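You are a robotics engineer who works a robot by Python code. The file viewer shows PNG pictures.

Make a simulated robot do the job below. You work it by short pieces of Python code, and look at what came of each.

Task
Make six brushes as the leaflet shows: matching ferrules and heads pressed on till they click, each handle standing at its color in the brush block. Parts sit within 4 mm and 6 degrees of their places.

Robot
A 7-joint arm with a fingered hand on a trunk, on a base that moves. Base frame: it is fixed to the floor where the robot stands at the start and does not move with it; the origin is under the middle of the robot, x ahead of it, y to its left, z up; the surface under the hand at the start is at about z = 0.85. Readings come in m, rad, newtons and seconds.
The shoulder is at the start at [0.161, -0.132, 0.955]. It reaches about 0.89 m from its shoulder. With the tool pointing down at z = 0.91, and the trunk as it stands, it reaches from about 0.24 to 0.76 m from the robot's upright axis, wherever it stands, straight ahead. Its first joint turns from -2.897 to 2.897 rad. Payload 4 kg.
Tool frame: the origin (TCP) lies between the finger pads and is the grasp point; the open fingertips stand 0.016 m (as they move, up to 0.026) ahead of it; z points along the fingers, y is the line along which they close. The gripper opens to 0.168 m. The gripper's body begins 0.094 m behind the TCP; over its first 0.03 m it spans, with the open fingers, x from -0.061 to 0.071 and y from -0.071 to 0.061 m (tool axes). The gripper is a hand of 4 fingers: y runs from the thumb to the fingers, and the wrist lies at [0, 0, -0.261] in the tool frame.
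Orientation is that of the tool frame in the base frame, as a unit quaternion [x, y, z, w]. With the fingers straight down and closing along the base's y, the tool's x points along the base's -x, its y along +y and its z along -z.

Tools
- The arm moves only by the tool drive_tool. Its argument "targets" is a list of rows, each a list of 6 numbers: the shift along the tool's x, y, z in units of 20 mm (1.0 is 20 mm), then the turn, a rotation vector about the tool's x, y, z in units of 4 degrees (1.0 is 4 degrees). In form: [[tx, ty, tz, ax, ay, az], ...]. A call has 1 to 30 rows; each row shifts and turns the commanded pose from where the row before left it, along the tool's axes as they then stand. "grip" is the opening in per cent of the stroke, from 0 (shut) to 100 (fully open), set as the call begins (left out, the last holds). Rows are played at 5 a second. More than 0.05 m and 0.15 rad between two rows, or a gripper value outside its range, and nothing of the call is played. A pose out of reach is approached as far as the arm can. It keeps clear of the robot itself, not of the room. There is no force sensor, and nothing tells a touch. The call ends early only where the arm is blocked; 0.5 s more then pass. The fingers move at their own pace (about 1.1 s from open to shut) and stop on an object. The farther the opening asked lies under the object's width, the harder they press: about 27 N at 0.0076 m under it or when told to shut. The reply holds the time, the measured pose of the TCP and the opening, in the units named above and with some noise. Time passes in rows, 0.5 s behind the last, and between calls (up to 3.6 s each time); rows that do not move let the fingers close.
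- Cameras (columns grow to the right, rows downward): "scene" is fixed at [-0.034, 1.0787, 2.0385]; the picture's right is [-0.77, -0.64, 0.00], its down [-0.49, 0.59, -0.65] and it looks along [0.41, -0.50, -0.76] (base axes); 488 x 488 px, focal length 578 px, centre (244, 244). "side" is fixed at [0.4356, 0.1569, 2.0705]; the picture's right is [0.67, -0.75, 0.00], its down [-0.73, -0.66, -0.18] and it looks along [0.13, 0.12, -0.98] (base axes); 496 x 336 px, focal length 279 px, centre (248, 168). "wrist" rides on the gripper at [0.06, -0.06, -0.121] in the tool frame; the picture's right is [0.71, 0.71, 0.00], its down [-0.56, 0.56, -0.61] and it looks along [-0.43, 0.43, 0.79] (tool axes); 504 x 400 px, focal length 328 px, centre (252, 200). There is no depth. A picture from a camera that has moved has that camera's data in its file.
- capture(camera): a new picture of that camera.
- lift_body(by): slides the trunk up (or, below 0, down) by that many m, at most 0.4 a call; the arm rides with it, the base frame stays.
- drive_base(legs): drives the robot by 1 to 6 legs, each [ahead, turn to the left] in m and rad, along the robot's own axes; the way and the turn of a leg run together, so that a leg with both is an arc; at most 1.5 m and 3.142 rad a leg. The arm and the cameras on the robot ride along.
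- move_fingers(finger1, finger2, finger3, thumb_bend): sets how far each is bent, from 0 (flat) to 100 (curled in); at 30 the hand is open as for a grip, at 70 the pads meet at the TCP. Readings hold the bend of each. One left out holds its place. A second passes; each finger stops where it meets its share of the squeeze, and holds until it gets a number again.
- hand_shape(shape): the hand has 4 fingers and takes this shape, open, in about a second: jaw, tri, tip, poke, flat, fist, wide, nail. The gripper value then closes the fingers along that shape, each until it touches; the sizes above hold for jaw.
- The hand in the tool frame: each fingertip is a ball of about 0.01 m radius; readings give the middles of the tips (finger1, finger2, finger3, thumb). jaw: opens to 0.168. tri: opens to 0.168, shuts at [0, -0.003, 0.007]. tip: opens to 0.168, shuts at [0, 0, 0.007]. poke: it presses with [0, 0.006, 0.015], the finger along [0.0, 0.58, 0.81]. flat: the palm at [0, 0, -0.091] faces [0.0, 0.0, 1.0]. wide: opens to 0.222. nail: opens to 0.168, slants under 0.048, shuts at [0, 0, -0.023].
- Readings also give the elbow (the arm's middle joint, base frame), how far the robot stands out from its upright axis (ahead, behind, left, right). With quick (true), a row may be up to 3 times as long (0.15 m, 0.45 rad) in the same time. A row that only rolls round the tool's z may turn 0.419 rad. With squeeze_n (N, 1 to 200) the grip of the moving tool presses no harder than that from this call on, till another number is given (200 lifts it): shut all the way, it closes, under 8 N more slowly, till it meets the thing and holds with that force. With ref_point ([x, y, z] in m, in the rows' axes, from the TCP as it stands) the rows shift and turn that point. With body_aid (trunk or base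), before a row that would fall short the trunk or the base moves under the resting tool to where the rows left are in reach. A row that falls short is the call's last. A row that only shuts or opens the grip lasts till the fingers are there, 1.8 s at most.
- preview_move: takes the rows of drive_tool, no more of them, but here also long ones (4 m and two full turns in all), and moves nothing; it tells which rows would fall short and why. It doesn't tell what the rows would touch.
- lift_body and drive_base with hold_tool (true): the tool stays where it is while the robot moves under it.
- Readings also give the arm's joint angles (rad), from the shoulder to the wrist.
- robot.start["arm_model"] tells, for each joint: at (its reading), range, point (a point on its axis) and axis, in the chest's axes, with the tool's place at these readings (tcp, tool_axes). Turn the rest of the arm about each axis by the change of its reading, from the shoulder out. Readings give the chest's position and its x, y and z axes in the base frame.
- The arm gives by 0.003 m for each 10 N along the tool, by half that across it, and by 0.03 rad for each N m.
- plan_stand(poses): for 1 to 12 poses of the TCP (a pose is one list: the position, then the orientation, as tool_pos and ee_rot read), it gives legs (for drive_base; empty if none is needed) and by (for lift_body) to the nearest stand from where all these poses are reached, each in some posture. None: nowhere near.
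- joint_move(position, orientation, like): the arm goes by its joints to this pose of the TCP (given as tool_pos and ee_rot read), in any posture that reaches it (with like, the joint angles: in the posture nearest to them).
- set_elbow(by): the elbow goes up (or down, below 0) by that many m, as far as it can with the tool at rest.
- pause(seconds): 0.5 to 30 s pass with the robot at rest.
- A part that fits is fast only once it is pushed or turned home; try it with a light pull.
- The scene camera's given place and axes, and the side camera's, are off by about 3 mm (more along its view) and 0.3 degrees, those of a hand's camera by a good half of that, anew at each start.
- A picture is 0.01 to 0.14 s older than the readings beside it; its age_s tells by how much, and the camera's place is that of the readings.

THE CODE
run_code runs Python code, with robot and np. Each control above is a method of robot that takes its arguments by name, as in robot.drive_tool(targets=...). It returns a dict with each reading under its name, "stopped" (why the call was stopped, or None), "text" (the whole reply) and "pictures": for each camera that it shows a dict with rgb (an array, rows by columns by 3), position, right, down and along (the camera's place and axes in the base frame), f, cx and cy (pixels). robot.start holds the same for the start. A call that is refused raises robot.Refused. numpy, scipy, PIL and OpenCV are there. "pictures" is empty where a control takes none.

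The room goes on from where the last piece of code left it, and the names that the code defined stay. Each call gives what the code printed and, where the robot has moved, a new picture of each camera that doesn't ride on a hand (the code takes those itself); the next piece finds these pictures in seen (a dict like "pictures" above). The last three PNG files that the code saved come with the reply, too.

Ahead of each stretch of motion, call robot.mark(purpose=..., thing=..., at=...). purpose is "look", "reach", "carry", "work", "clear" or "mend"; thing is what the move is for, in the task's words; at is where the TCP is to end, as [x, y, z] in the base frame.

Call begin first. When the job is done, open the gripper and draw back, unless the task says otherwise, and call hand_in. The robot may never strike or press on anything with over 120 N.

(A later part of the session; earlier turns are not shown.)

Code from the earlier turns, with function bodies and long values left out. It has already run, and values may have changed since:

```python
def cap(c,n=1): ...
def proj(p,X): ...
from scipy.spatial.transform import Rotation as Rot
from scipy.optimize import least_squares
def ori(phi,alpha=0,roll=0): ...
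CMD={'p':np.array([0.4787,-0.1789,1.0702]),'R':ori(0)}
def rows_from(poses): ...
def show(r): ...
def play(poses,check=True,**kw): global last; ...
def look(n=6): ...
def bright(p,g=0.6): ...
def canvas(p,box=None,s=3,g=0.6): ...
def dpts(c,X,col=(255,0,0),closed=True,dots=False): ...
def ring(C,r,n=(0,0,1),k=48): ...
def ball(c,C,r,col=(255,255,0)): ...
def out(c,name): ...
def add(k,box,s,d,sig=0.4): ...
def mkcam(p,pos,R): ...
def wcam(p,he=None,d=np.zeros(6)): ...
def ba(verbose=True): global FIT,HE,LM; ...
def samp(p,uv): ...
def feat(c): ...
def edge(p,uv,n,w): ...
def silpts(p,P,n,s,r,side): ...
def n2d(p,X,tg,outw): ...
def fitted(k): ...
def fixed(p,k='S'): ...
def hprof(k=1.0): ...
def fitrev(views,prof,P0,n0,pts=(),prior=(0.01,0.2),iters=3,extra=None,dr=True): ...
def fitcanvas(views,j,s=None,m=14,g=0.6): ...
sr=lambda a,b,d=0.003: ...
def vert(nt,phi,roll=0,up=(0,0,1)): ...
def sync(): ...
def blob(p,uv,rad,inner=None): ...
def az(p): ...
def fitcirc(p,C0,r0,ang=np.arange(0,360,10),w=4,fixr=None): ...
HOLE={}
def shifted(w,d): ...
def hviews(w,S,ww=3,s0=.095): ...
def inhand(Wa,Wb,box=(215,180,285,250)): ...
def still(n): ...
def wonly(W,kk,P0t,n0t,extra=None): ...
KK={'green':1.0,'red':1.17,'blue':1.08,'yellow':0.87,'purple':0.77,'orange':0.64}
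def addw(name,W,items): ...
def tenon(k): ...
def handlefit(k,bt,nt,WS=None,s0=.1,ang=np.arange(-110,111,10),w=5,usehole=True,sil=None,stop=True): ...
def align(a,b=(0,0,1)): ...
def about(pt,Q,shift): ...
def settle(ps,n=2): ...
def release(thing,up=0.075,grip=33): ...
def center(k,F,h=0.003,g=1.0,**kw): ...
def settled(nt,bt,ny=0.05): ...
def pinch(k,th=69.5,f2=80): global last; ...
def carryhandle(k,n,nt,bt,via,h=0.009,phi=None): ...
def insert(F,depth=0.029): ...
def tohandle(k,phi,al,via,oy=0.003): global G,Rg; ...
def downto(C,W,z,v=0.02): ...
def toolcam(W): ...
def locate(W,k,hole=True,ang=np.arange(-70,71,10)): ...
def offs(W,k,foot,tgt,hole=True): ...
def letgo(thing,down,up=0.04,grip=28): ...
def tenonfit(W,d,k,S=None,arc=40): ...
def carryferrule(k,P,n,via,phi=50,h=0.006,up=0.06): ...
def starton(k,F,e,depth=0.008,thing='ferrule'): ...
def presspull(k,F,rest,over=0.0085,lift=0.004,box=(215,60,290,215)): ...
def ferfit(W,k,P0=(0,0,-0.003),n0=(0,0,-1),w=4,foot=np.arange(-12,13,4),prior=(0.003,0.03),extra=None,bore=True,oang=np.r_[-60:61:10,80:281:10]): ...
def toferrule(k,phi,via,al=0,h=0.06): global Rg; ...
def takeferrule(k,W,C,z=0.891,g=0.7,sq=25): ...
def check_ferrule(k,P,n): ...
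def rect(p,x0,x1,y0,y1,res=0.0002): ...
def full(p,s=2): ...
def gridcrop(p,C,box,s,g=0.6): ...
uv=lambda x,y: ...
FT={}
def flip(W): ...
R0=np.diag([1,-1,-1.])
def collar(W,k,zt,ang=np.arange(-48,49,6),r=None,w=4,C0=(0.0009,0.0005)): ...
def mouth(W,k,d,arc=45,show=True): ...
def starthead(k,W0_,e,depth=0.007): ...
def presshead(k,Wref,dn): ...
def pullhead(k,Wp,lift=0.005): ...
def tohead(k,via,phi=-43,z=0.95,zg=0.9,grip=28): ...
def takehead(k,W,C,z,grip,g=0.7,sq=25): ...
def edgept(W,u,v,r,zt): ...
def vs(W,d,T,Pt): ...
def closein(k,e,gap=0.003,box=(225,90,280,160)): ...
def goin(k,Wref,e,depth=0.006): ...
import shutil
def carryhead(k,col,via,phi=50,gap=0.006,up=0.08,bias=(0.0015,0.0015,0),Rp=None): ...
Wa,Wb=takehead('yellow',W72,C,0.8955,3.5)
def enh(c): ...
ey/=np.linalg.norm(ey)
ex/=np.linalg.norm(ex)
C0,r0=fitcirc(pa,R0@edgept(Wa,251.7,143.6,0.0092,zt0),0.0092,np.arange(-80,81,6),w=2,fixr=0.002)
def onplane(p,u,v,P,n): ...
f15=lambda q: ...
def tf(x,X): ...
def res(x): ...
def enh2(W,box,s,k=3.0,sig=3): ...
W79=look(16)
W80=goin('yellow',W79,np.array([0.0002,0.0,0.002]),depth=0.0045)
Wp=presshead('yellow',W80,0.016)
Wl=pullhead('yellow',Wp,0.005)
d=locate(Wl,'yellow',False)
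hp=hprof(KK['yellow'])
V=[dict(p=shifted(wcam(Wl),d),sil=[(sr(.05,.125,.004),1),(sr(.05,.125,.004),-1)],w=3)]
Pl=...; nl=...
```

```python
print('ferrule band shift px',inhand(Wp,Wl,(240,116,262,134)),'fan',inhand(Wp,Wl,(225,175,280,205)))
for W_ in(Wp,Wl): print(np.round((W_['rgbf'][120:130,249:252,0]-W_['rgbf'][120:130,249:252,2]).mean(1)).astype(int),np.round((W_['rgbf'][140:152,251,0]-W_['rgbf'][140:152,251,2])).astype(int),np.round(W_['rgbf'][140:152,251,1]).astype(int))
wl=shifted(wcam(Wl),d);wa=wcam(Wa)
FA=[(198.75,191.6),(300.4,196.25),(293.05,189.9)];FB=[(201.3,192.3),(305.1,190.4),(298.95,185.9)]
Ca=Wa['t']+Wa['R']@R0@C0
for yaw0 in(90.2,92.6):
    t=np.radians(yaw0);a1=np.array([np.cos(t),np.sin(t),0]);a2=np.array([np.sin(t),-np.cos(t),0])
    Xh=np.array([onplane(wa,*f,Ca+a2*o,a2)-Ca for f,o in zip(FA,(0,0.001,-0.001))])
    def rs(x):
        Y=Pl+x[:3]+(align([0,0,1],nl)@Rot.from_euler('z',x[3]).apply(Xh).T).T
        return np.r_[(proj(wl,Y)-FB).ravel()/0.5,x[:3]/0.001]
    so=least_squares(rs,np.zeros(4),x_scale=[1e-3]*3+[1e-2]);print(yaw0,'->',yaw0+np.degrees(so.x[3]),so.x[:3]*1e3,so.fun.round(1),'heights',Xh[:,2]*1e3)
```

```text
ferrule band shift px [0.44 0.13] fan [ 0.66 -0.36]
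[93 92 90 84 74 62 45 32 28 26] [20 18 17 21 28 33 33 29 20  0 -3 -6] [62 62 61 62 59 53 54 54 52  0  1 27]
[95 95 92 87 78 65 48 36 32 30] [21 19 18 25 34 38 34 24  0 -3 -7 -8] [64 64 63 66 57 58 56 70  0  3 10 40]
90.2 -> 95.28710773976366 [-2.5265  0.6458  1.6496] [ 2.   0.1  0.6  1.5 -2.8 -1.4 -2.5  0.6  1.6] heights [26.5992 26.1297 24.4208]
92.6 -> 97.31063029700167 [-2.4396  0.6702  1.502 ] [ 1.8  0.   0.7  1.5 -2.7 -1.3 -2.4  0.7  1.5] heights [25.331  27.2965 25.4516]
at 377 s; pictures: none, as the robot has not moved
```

```python
letgo('yellow head',0.0038,up=0.047,grip=28)
W81,C=tohead('purple',[(np.array([0.545,0.54,1.09]),ori(-41,0))],phi=-42.4,z=0.955,grip=24)
S81=cap('scene',16);D81=cap('side',16);s=fixed(S81);dd=fixed(D81,'D')
T_=FT['yellow'];u=proj(s,T_);u2=proj(dd,T_+[0,0,0.025])
c1=canvas(s,(u[0]-50,u[1]-35,u[0]+30,u[1]+45),10);c2=canvas(dd,(u2[0]-20,u2[1]-20,u2[0]+20,u2[1]+20),20,1.0)
a1=np.array([np.cos(np.radians(95.3)),np.sin(np.radians(95.3)),0])
for c in(c1,c2): dpts(c,[T_+[0,0,0.025]+a1*t for t in(-0.0218,0.0218)],(255,0,0),dots=True)
out([c1,c2],'b.png')
```

```text
t 377.0 pos [0.5731, 0.642, 1.0442] w 0.0184 bend [68.0, 67.0, 67.0, 66.0] stopped None q [-0.745, 0.342, 0.225, 1.639, -0.291, 1.314, -0.154] trunk [-0.588, 0.002]
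t 379.9 pos [0.5714, 0.6431, 1.0894] w 0.0488 bend [59.0, 59.0, 59.0, 58.0] stopped None q [-0.702, 0.347, 0.244, 1.461, -0.681, 1.463, 0.194] trunk [-0.588, 0.002]
t 383.4 pos [0.5589, 0.21, 0.9544] w 0.04 bend [61.0, 61.0, 61.0, 61.0] stopped None q [-0.044, 0.592, 0.002, 2.244, -0.009, 0.894, -1.326] trunk [-0.588, 0.002]
tool [0.5599 0.2104 0.9553] err mm [0.8889 1.4235 0.2974] rot err deg [ 0.1757 -0.3251 -0.2111]
collar [0.5588 0.2089 0.878 ] 8.17 0.04
[173, 66, 323, 196]
at 383 s; pictures: scene, side, a.png, b.png
```

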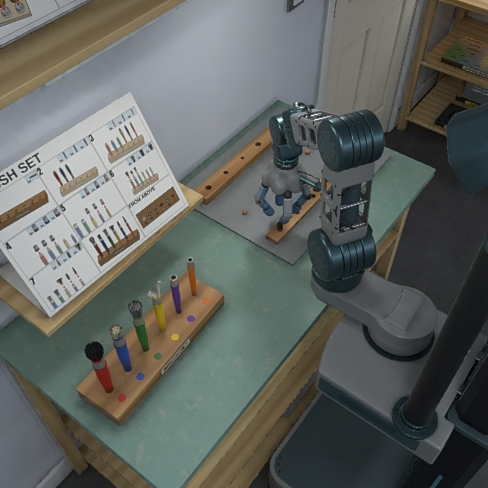

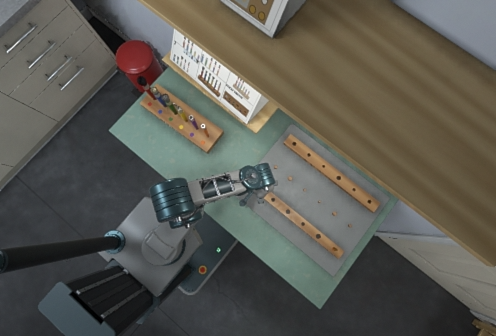

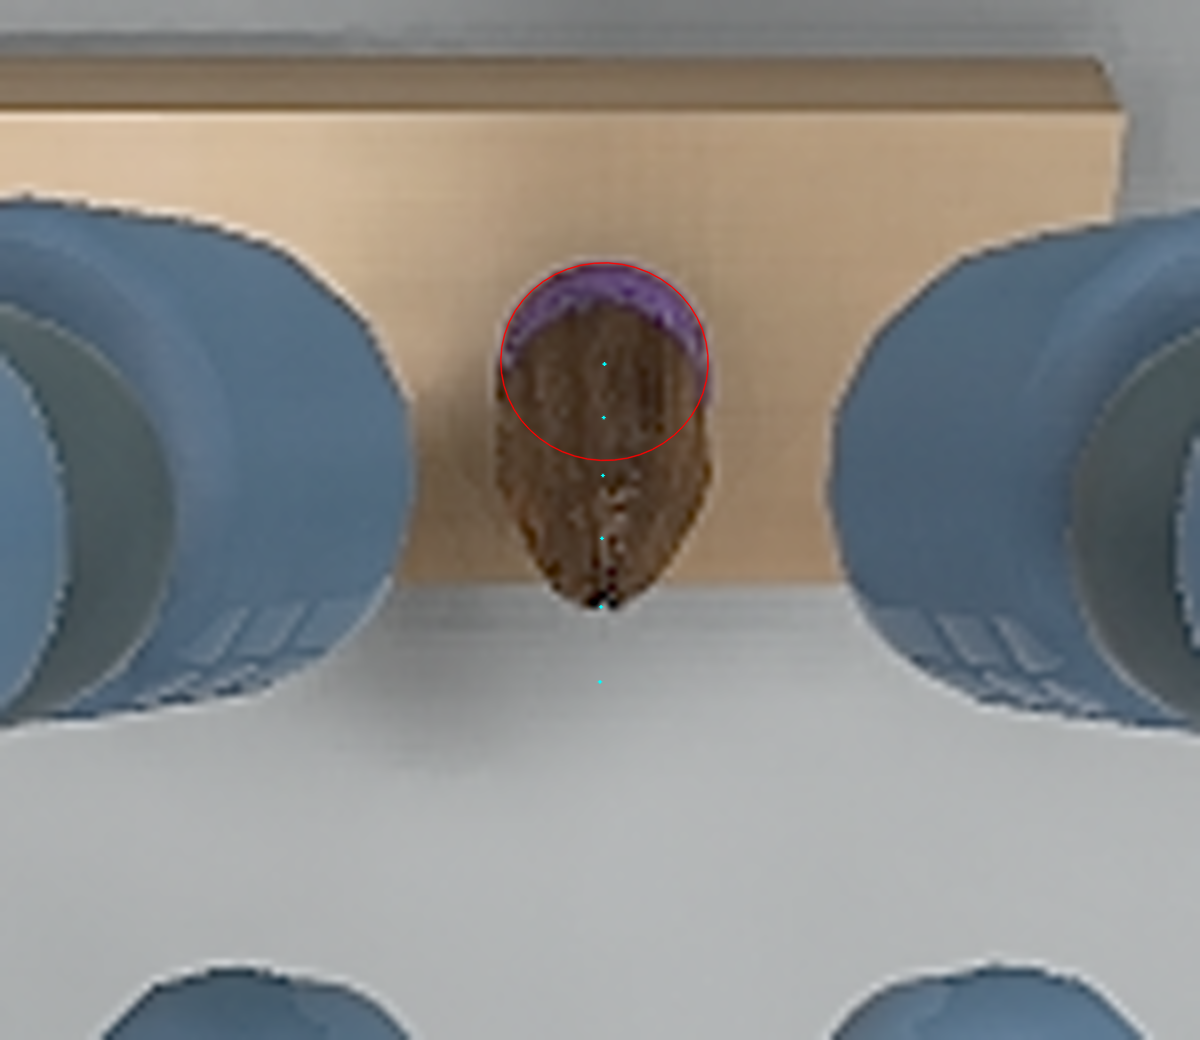

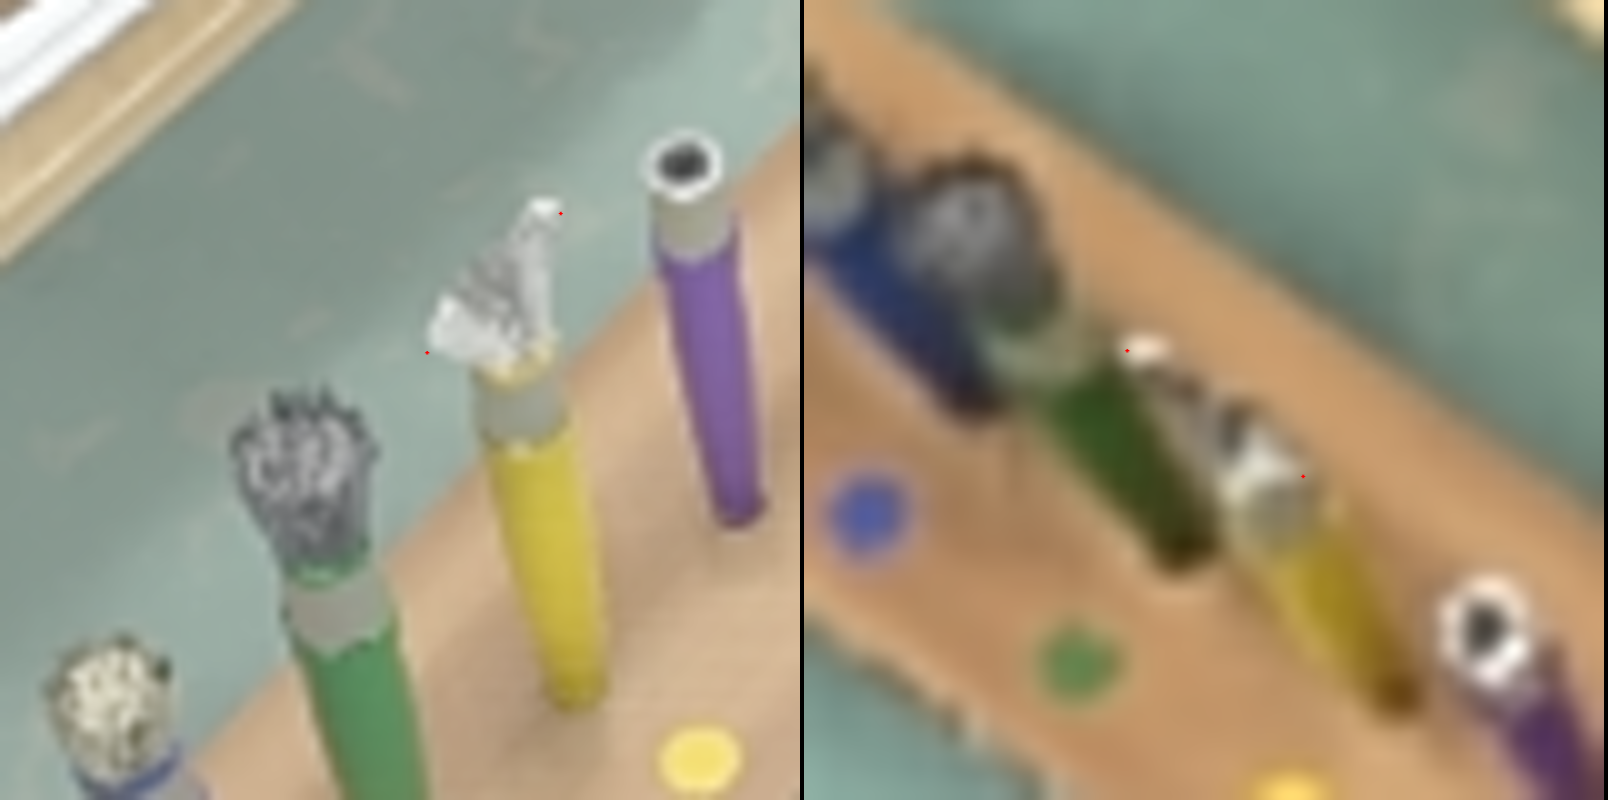

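```python
Wa,Wb=takehead('purple',W81,C+[0.0005,0,0],0.896,4.0)
for z in(0.875,0.877):
    C_,r=fitcirc(wcam(Wa),[C[0],C[1],z],0.0082,np.arange(-80,81,6),w=4,fixr=0.003);print(z,C_,r,fitcirc.med,(Wa['R'].T@(C_-Wa['t'])*1e3).round(1))
```

```text
t 385.0 pos [0.5597, 0.2077, 0.8953] w 0.04 bend [61.0, 61.0, 61.0, 61.0] stopped None q [-0.03, 0.581, 0.155, 2.313, -0.007, 0.672, -1.332] trunk [-0.588, 0.002]
tool [0.56   0.2072 0.8963] err mm [ 1.4352 -0.7701  0.3033] rot err deg [ 0.2701 -0.2576 -0.1754]
t 386.6 pos [0.5601, 0.208, 0.8951] w 0.0139 bend [68.0, 66.0, 67.0, 67.0] stopped None q [-0.03, 0.581, 0.157, 2.313, -0.009, 0.67, -1.332] trunk [-0.588, 0.002]
[[0.0134, 0.0002, 0.0047], [-0.0001, 0.0182, 0.0073], [-0.0159, -0.0003, 0.0066], [-0.0006, -0.0129, 0.0061]]
tool [0.5605 0.2075 0.8962] err mm [ 1.8429 -0.4814  0.1795] rot err deg [ 0.2662 -0.3087 -0.1772]
0.875 [0.5597 0.209  0.875 ] 0.008112570402108705 0.05294479800659173 [ 1.5  1.  21.3]
0.877 [0.5585 0.2089 0.877 ] 0.00799819975176808 0.05296085467024306 [ 2.3  0.1 19.3]
at 387 s; pictures: scene, side, b.png
```

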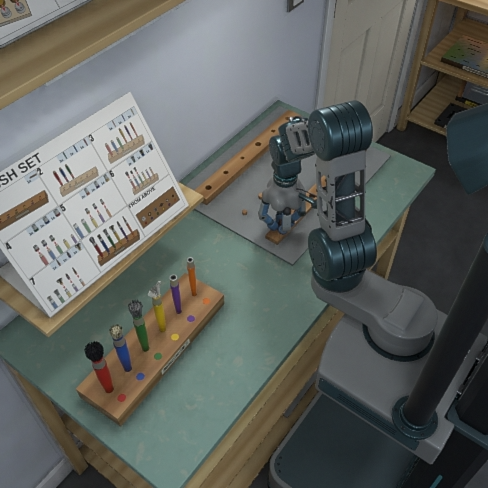

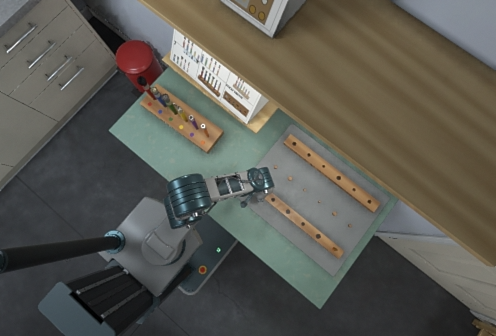

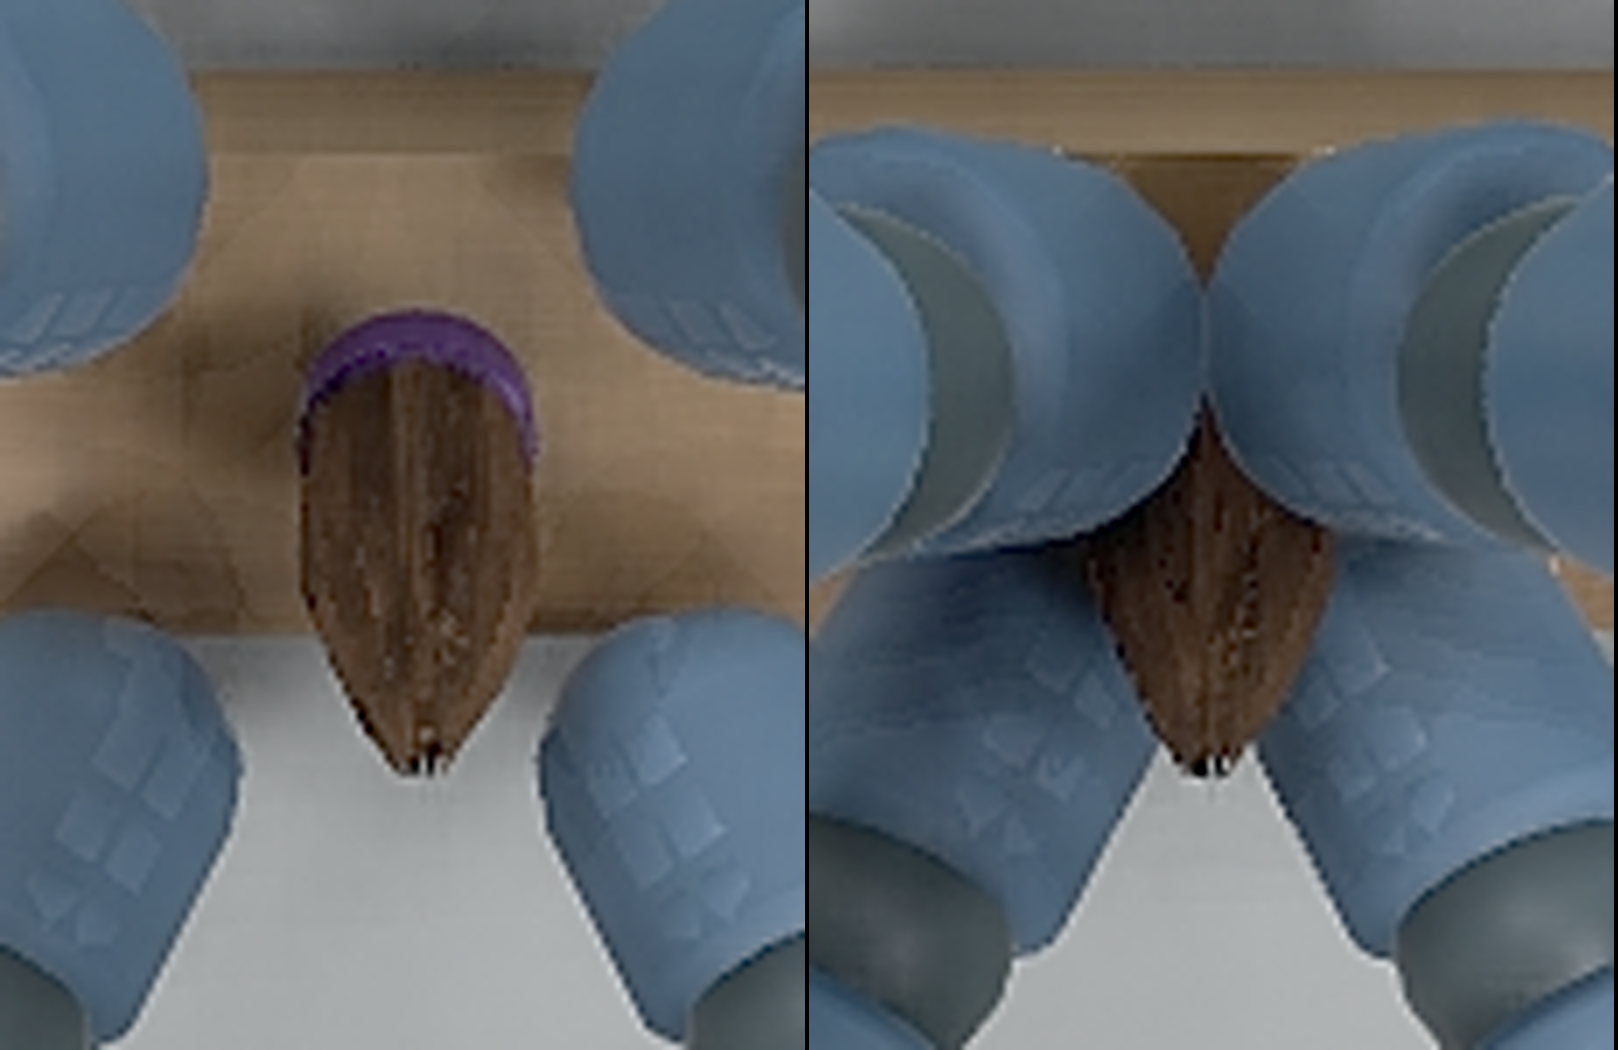

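```python
W82,S82=carryhead('purple',np.array([0.0007,-0.0003,0.020]),[(np.array([0.545,0.33,1.07]),ori(-41,0)),(np.array([0.55,0.51,1.09]),ori(-40,0))],phi=-40,gap=0.007,bias=(0.0025,0.0,0))
d=locate(W82,'purple');T,nn,c=mouth(W82,'purple',d,arc=18)
out([c,canvas(W82,(230,100,275,155),18)],'b.png');out([canvas(W_,(228,150,278,220),11) for W_ in(Wa,Wb,W82)],'c.png')
```

```text
t 390.9 pos [0.5785, 0.5822, 1.0633] w 0.0138 bend [68.0, 66.0, 67.0, 67.0] stopped None q [-0.702, 0.325, 0.07, 1.761, 0.002, 1.311, -0.452] trunk [-0.588, 0.002]
[[0.0134, 0.0002, 0.0047], [-0.0001, 0.0182, 0.0073], [-0.0159, -0.0003, 0.0066], [-0.0006, -0.0129, 0.0061]]
tool [0.5787 0.5832 1.0644] err mm [1.3194 1.0827 0.4337] rot err deg [-0.0879  0.0373 -0.263 ]
dot [ 1.8 -2.2  0. ] r 8.90 med 0.03 hole [ 0.5 -0.1  0. ] r 6.65 med 0.07
fit P [0.579  0.5828 1.025 ] n [-0.0001  0.0023  1.    ] lean deg 0.1 sd mm [0.28 0.23 0.4 ] sd deg [0.25 0.14] dr [0.54 0.01] med px [0.14 0.1 ]
mouth - FT mm [-0.1  0.5 -0. ]
at 391 s; pictures: scene, side, a.png, b.png, c.png
```

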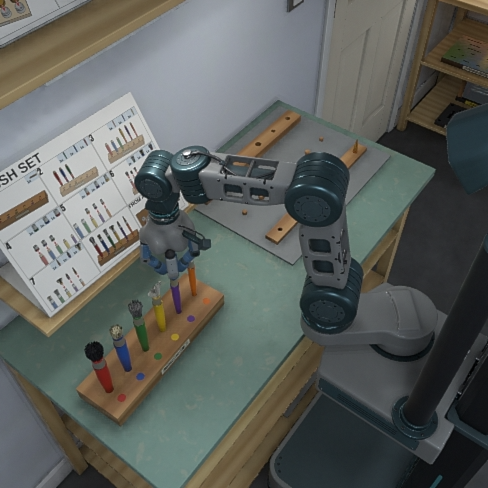

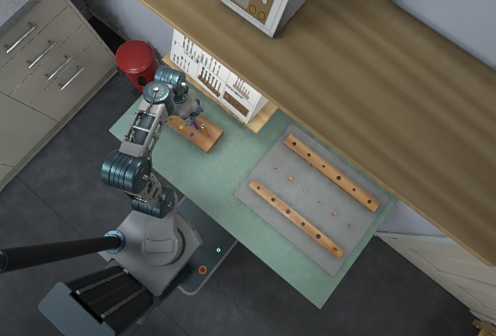

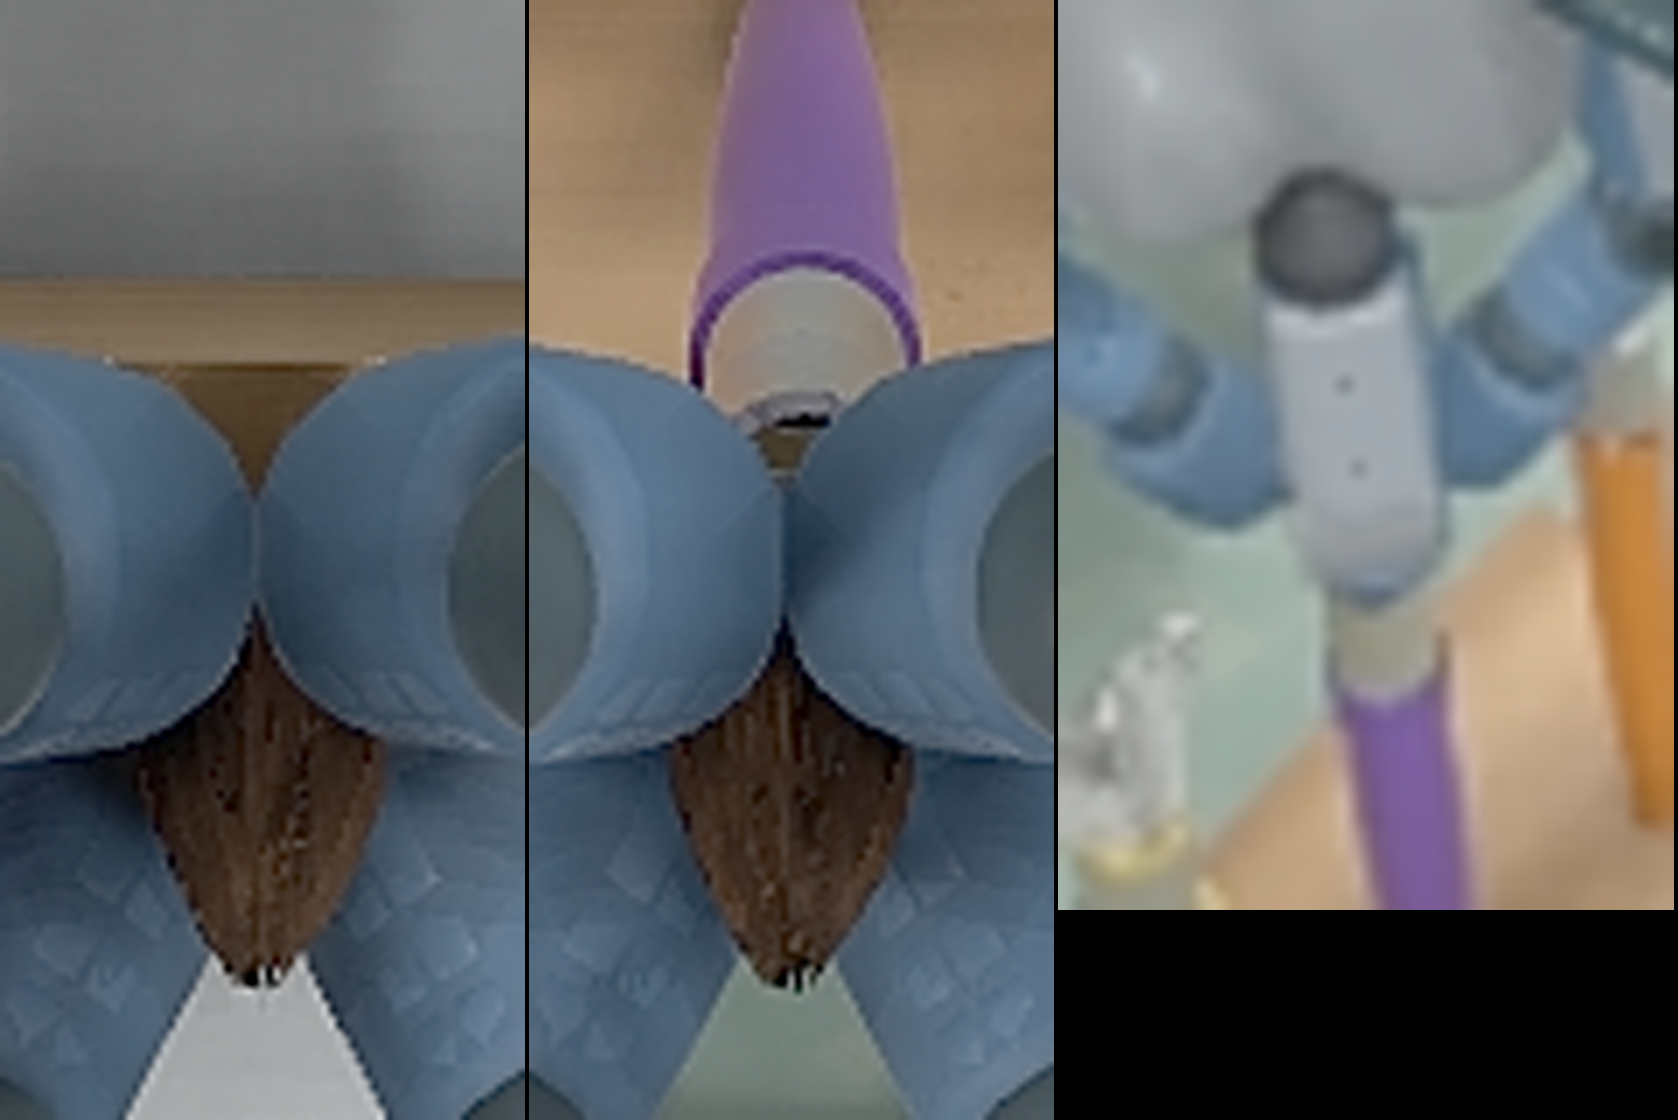

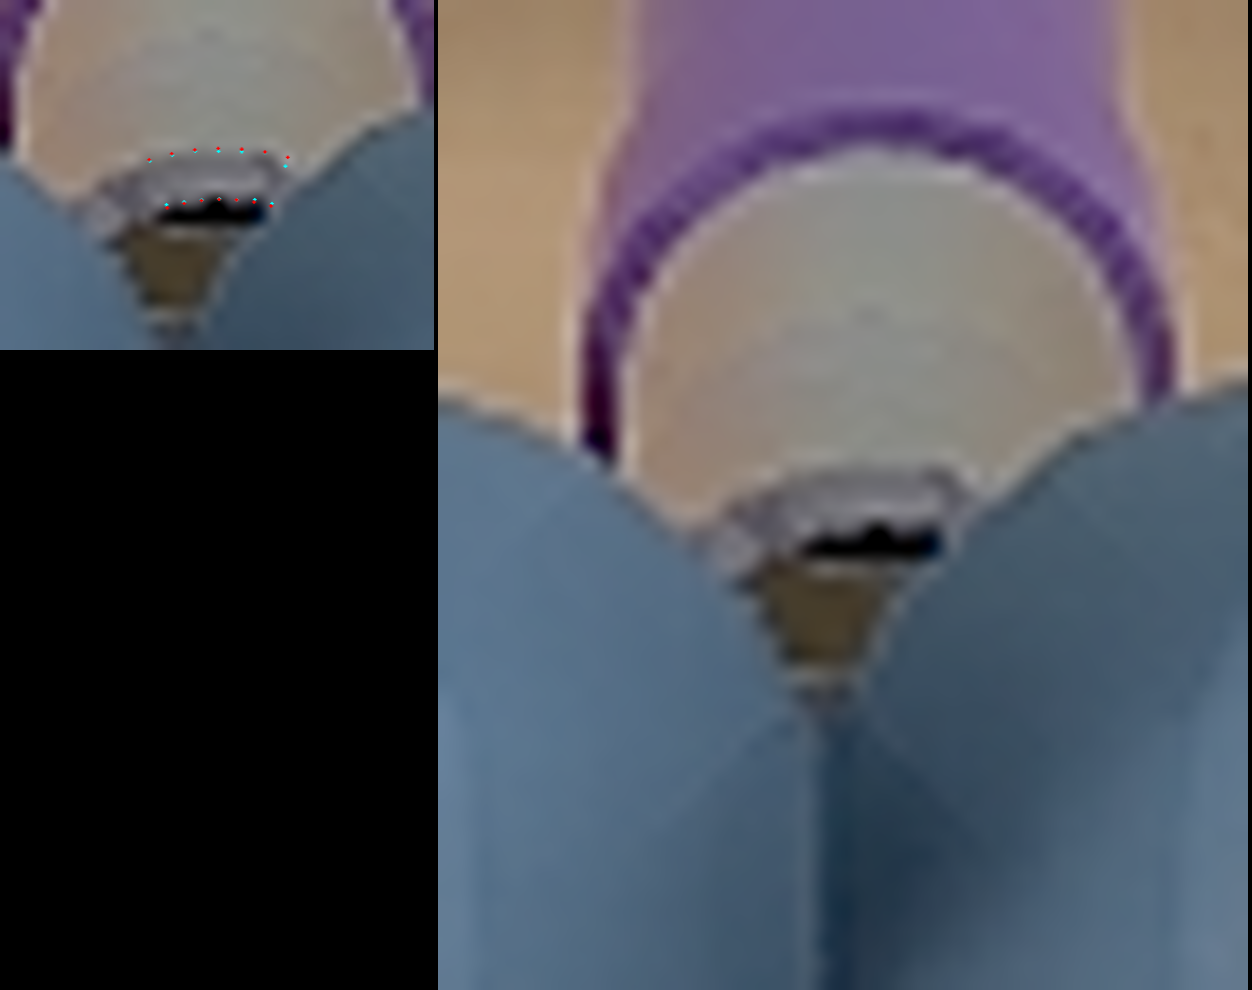

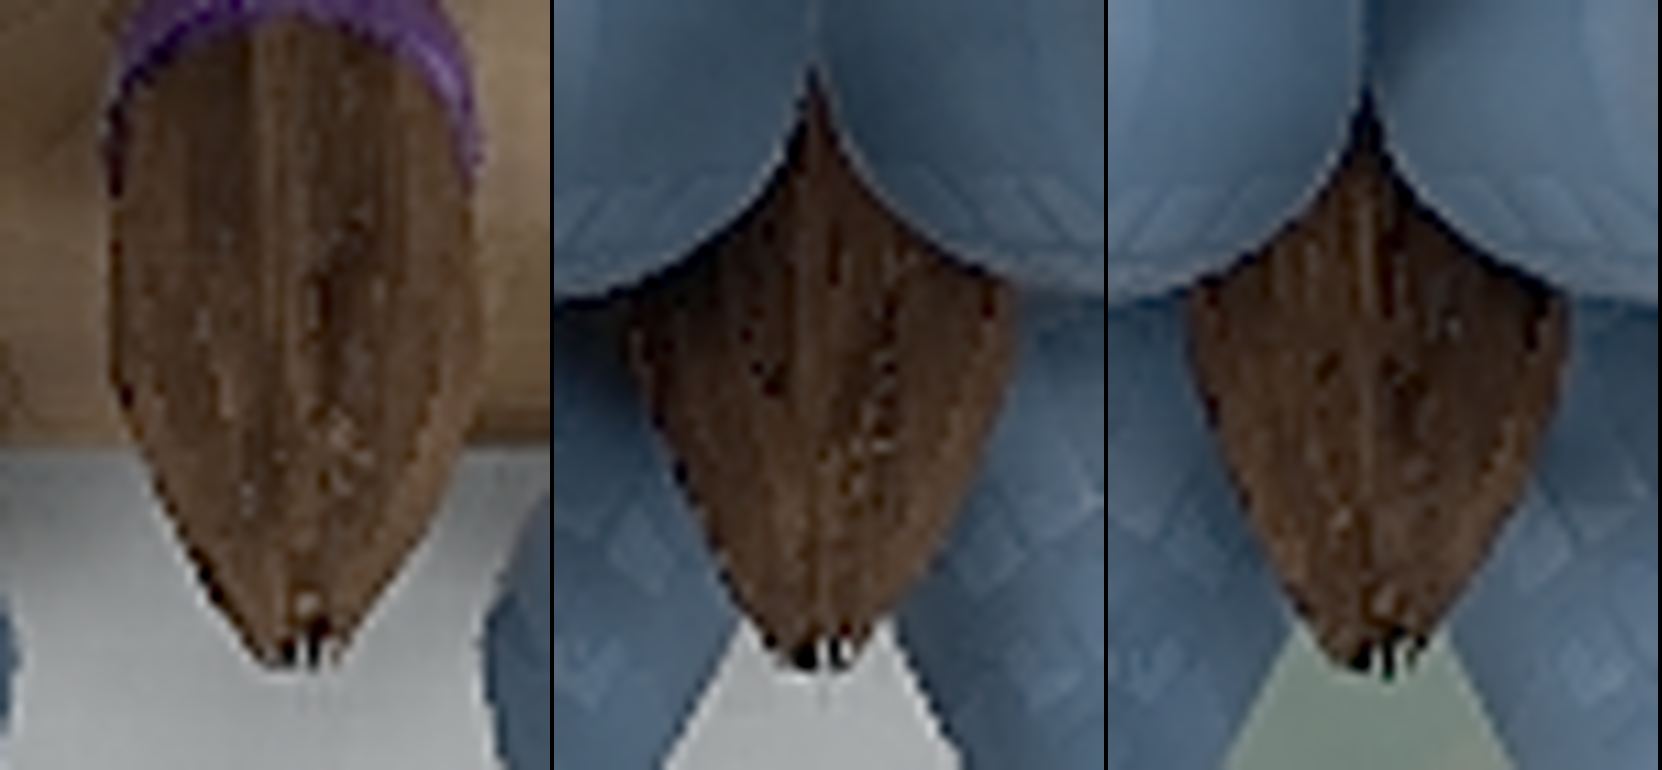

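```python
def midline(W,vs_,uc,half):
    im=W['rgbf'];f=(im[...,0]-im[...,2])/(im.sum(-1)+10);o=[]
    for v in vs_:
        row=f[v];i0=int(uc);core=np.median(row[i0-2:i0+3]);e=[]
        g=im[v].mean(-1)
        for sgn in(-1,1):
            idx=i0+sgn*np.arange(0,half);r=row[idx];bg=np.min(r);th=(core+bg)/2
            j=np.argmax(r<th);e.append(idx[j-1]+.5+sgn*(r[j-1]-th)/(r[j-1]-r[j]))
        o.append((v+.5,(e[0]+e[1])/2,e[1]-e[0]))
    return np.array(o)
ma=midline(Wa,range(192,208),255,22);mb=midline(W82,range(179,208),252,22)
print(ma.round(1).T);print(mb.round(1).T)
pa=flip(Wa);Ca,ra=fitcirc(pa,R0@np.array([0.0019,0.0005,0.0203]),0.008,np.arange(-80,81,6),w=3,fixr=0.003);print('ref collar ex,ey',Ca@ex*1e3,Ca@ey*1e3,ra)
for nm,m in(('Wa',ma),('W82',mb)):
    Xs=np.array([onplane(pa,u,v,Ca,ey) for v,u,w_ in m]);co=np.polyfit(Xs[:,2],Xs@ex,1);print(nm,'mean ex',(Xs@ex).mean()*1e3,'z',Xs[:,2].mean()*1e3,'roll deg',np.degrees(co[0]),'ex at stem',np.polyval(co,-0.032)*1e3)
for u in(252,253.4):
    SE=edgept(W82,u,137.1,0.006,0.0308)+[0,0,0.0015];print(SE*1e3,'ex',(R0@SE)@ex*1e3,'ey',(R0@SE)@ey*1e3,vs(W82,d,T,SE)*1e3)
```

```text
[[192.5 193.5 194.5 195.5 196.5 197.5 198.5 199.5 200.5 201.5 202.5 203.5 204.5 205.5 206.5 207.5]
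 [255.5 255.4 259.5 255.5 255.3 255.5 255.4 255.6 255.1 255.2 255.6 256.4 256.2 255.6 255.1 255.9]
 [ 27.   27.   17.8  25.4  25.   22.9  23.   21.3  20.3  18.7  17.4  13.6  18.6  15.2  12.4  12.4]]
[[179.5 180.5 181.5 182.5 183.5 184.5 185.5 186.5 187.5 188.5 189.5 190.5 191.5 192.5 193.5 194.5 195.5 196.5 197.5 198.5 199.5 200.5 201.5 202.5 203.5 204.5
  205.5 206.5 207.5]
 [252.4 252.7 252.8 252.9 252.8 252.7 252.8 252.8 252.8 252.9 252.7 252.6 252.7 252.7 252.7 252.8 252.6 252.5 252.4 252.2 252.3 252.2 252.3 252.2 252.  252.
  252.  252.  251.7]
 [ 34.1  34.3  34.1  34.1  33.8  33.5  32.7  32.   31.3  30.3  29.4  29.   28.4  27.8  27.1  26.2  25.6  24.3  23.4  22.1  21.   19.9  18.7  17.4  16.3  14.8
   13.6  11.6  12.3]]
ref collar ex,ey 1.7262668379764112 -0.9291691710484425 0.008067195631076947
Wa mean ex 2.0943735791198943 z 12.829525954424627 roll deg -2.005437847277562 ex at stem 3.6634739350019094
W82 mean ex 0.7322906917678905 z 8.182924423818662 roll deg -1.134867121453704 ex at stem 1.5282006202127678
[ 1.3776 -0.666  32.3   ] ex 0.4944218574966172 ey -1.4481125804699584 [-0.0544 -1.5237  7.1826]
[ 1.9201 -0.1247 32.3   ] ex 1.2607828447973888 ey -1.4535336793508578 [-0.1185 -0.76    7.1814]
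at 391 s; pictures: none, as the robot has not moved
```

```python
BX=(212,70,292,220)
W83=starthead('purple',W82,np.array([-0.0001,-0.0008,0.0068]),depth=0.005)
```

```text
t 392.6 pos [0.5794, 0.5824, 1.0528] w 0.014 bend [69.0, 66.0, 67.0, 67.0] stopped None q [-0.702, 0.326, 0.077, 1.791, 0.002, 1.272, -0.452] trunk [-0.588, 0.002]
[[0.0134, 0.0002, 0.0047], [0.0005, 0.0175, 0.006], [-0.0159, -0.0003, 0.0066], [0.0, -0.0137, 0.0054]]
tool [0.5794 0.5822 1.0543] err mm [ 1.9333 -0.7055  2.0675] rot err deg [ 0.0329  0.0248 -0.1573]
dot [ 1.6 -1.5  0. ] r 8.93 med 0.03
tool vs FT [ 1.8 -1.6 29.3]
at 393 s; pictures: scene, side, a.png
```

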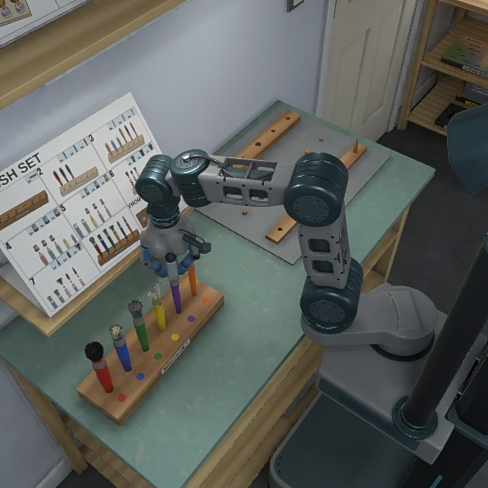

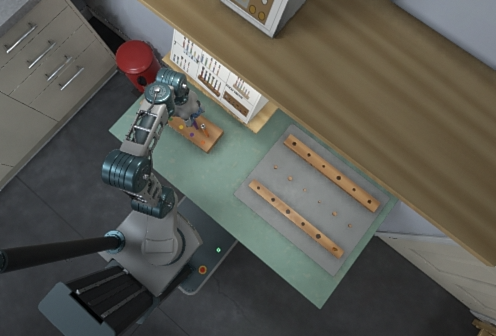

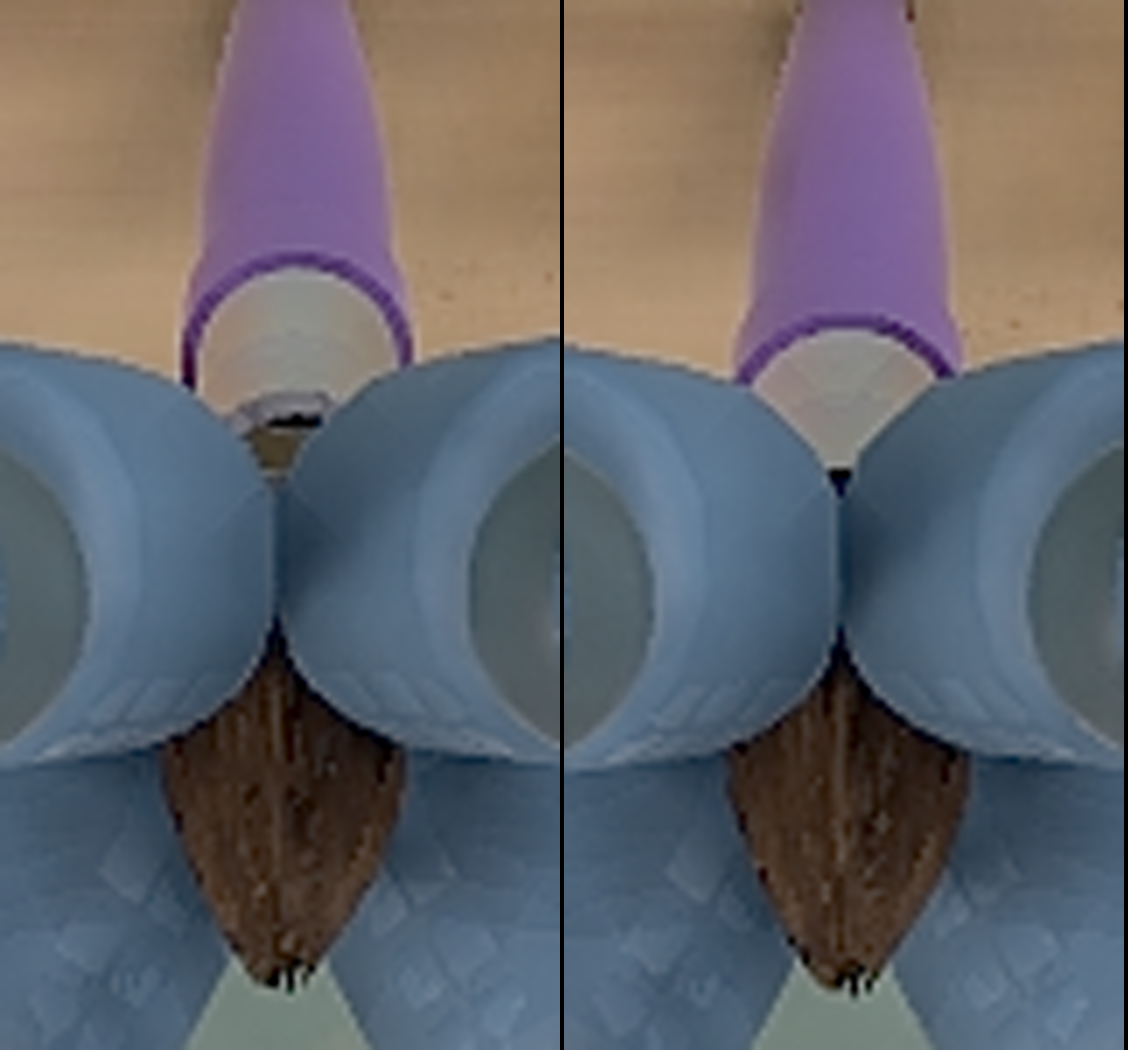

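```python
Wp=presshead('purple',W83,0.0165);shutil.copy('a.png','b.png')
Wl=pullhead('purple',Wp,0.006)
print('ferrule band shift px',inhand(Wp,Wl,(238,114,266,134)),'tuft',inhand(Wp,Wl,(236,180,268,215)))
```

```text
t 393.9 pos [0.5802, 0.5829, 1.0457] w 0.015 bend [69.0, 66.0, 67.0, 67.0] stopped None q [-0.737, 0.375, 0.087, 1.806, 0.002, 1.237, -0.466] trunk [-0.588, 0.002]
[[0.0127, 0.0003, 0.0055], [-0.0002, 0.0184, 0.0062], [-0.0159, -0.0003, 0.0066], [0.0004, -0.0126, 0.0047]]
tool [0.5812 0.5833 1.0466] err mm [ 3.7489  0.3828 10.8861] rot err deg [ 0.2952 -0.8324 -0.264 ]
dot [ 0.1 -2.3  0. ] r 8.91 med 0.03
tool vs FT [ 2.2 -1.3 21.6]
t 394.9 pos [0.5795, 0.5829, 1.0501] w 0.0144 bend [69.0, 66.0, 67.0, 67.0] stopped None q [-0.731, 0.368, 0.082, 1.787, 0.002, 1.271, -0.464] trunk [-0.588, 0.002]
[[0.0127, 0.0003, 0.0055], [-0.0002, 0.0184, 0.0062], [-0.0159, -0.0003, 0.0066], [0.0, -0.0129, 0.0052]]
tool [0.5799 0.5834 1.0508] err mm [ 2.384   0.5126 -0.9258] rot err deg [ 0.0274 -0.1821 -0.2714]
dot [ 0.8 -2.5  0. ] r 8.87 med 0.03
tool vs FT [ 1.5 -1.4 25.8]
ferrule band shift px [-0.23 -0.9 ] tuft [-0.3  -0.68]
at 395 s; pictures: scene, side, b.png, a.png
```

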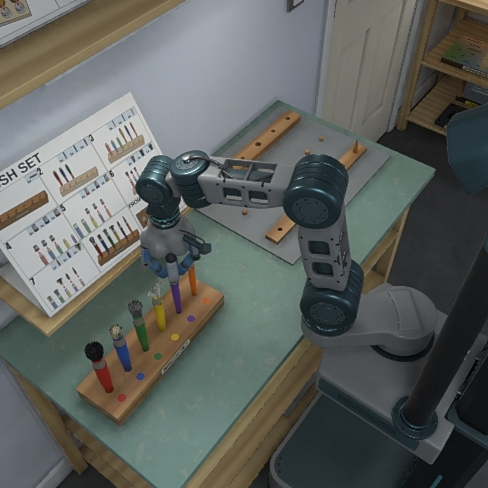

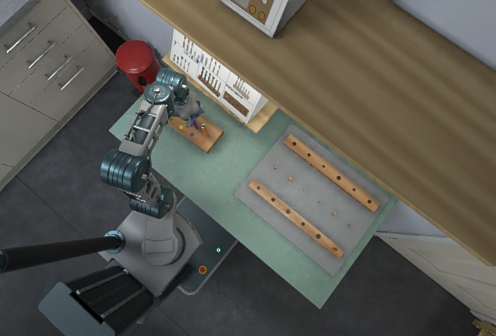

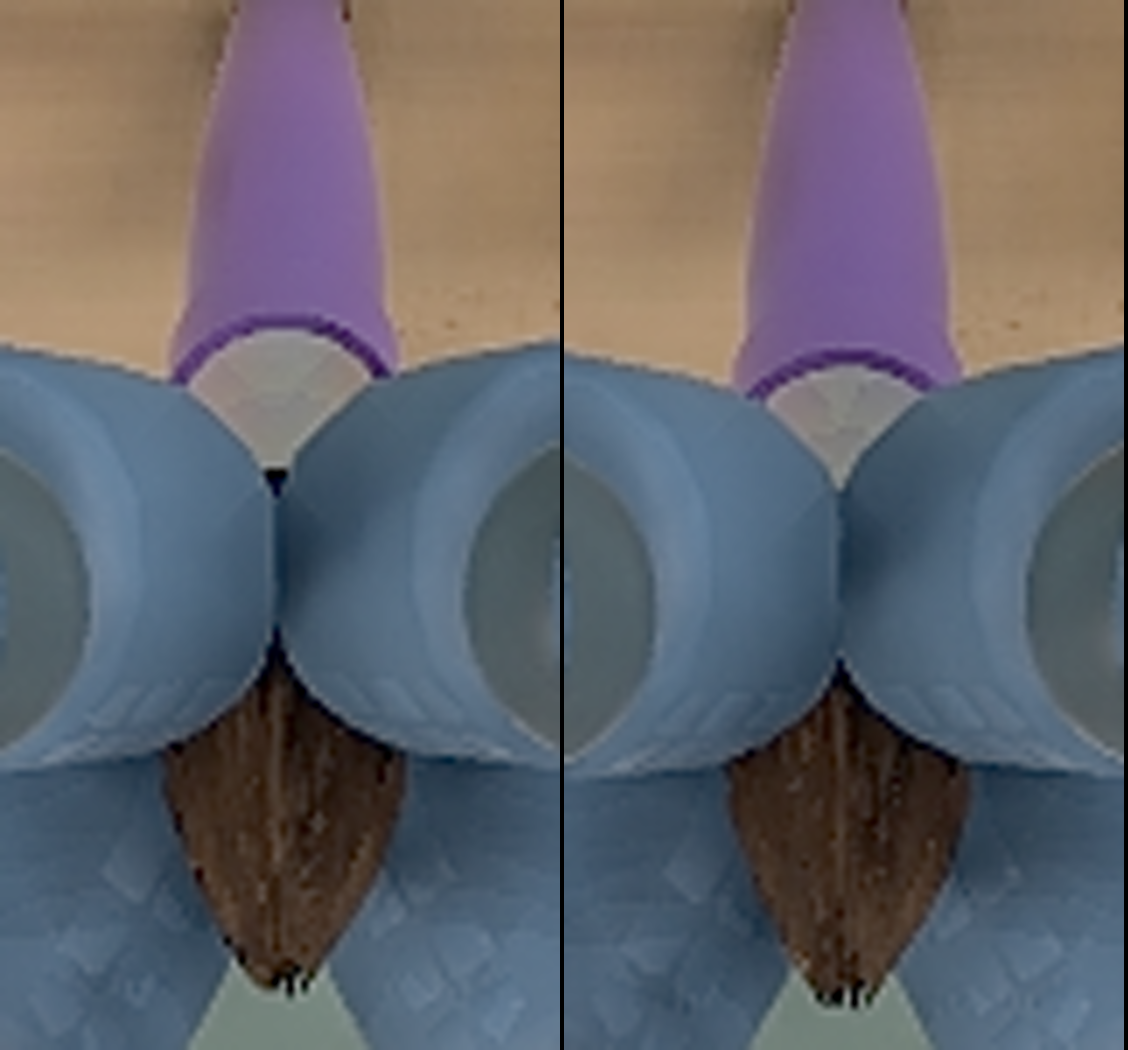

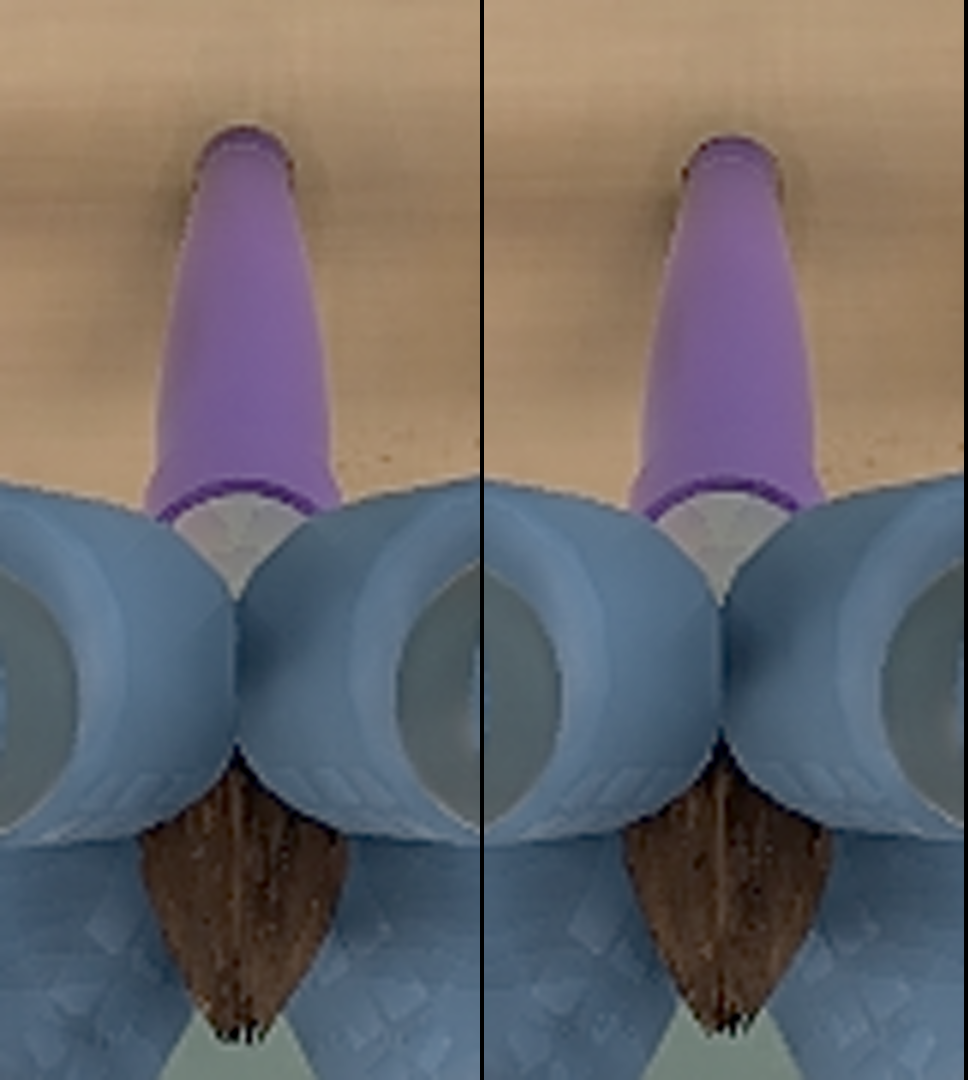

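```python
letgo('purple head',0.0045,up=0.048,grip=24)
W84=look(10);out(canvas(W84,(110,0,400,200),6),'b.png')
W85,C=tohead('orange',[(np.array([0.555,0.47,1.095]),ori(-41,0))],phi=-42.4,z=0.958,grip=None)
```

```text
t 395.8 pos [0.579, 0.5833, 1.0468] w 0.0144 bend [69.0, 66.0, 67.0, 67.0] stopped None q [-0.733, 0.37, 0.084, 1.801, 0.002, 1.255, -0.464] trunk [-0.588, 0.002]
t 398.5 pos [0.5798, 0.5825, 1.0956] w 0.0415 bend [61.0, 60.0, 60.0, 60.0] stopped None q [-0.716, 0.344, 0.063, 1.66, 0.003, 1.419, -0.459] trunk [-0.588, 0.002]
tool [0.5789 0.5836 1.0971] err mm [1.404  0.744  1.9489] rot err deg [ 0.0196 -0.0986 -0.2394]
t 403.5 pos [0.5783, -0.1901, 0.9558] w 0.0416 bend [61.0, 60.0, 60.0, 60.0] stopped None q [0.707, 0.288, 0.909, 0.852, -0.012, 1.381, -1.772] trunk [-0.588, 0.002]
tool [ 0.5777 -0.1912  0.9582] err mm [ 1.5151 -0.1659  0.1647] rot err deg [ 0.0406 -0.1088  0.0538]
collar [ 0.5758 -0.1907  0.878 ] 7.2 0.04
[177, 64, 327, 194]
at 404 s; pictures: scene, side, b.png, a.png
```

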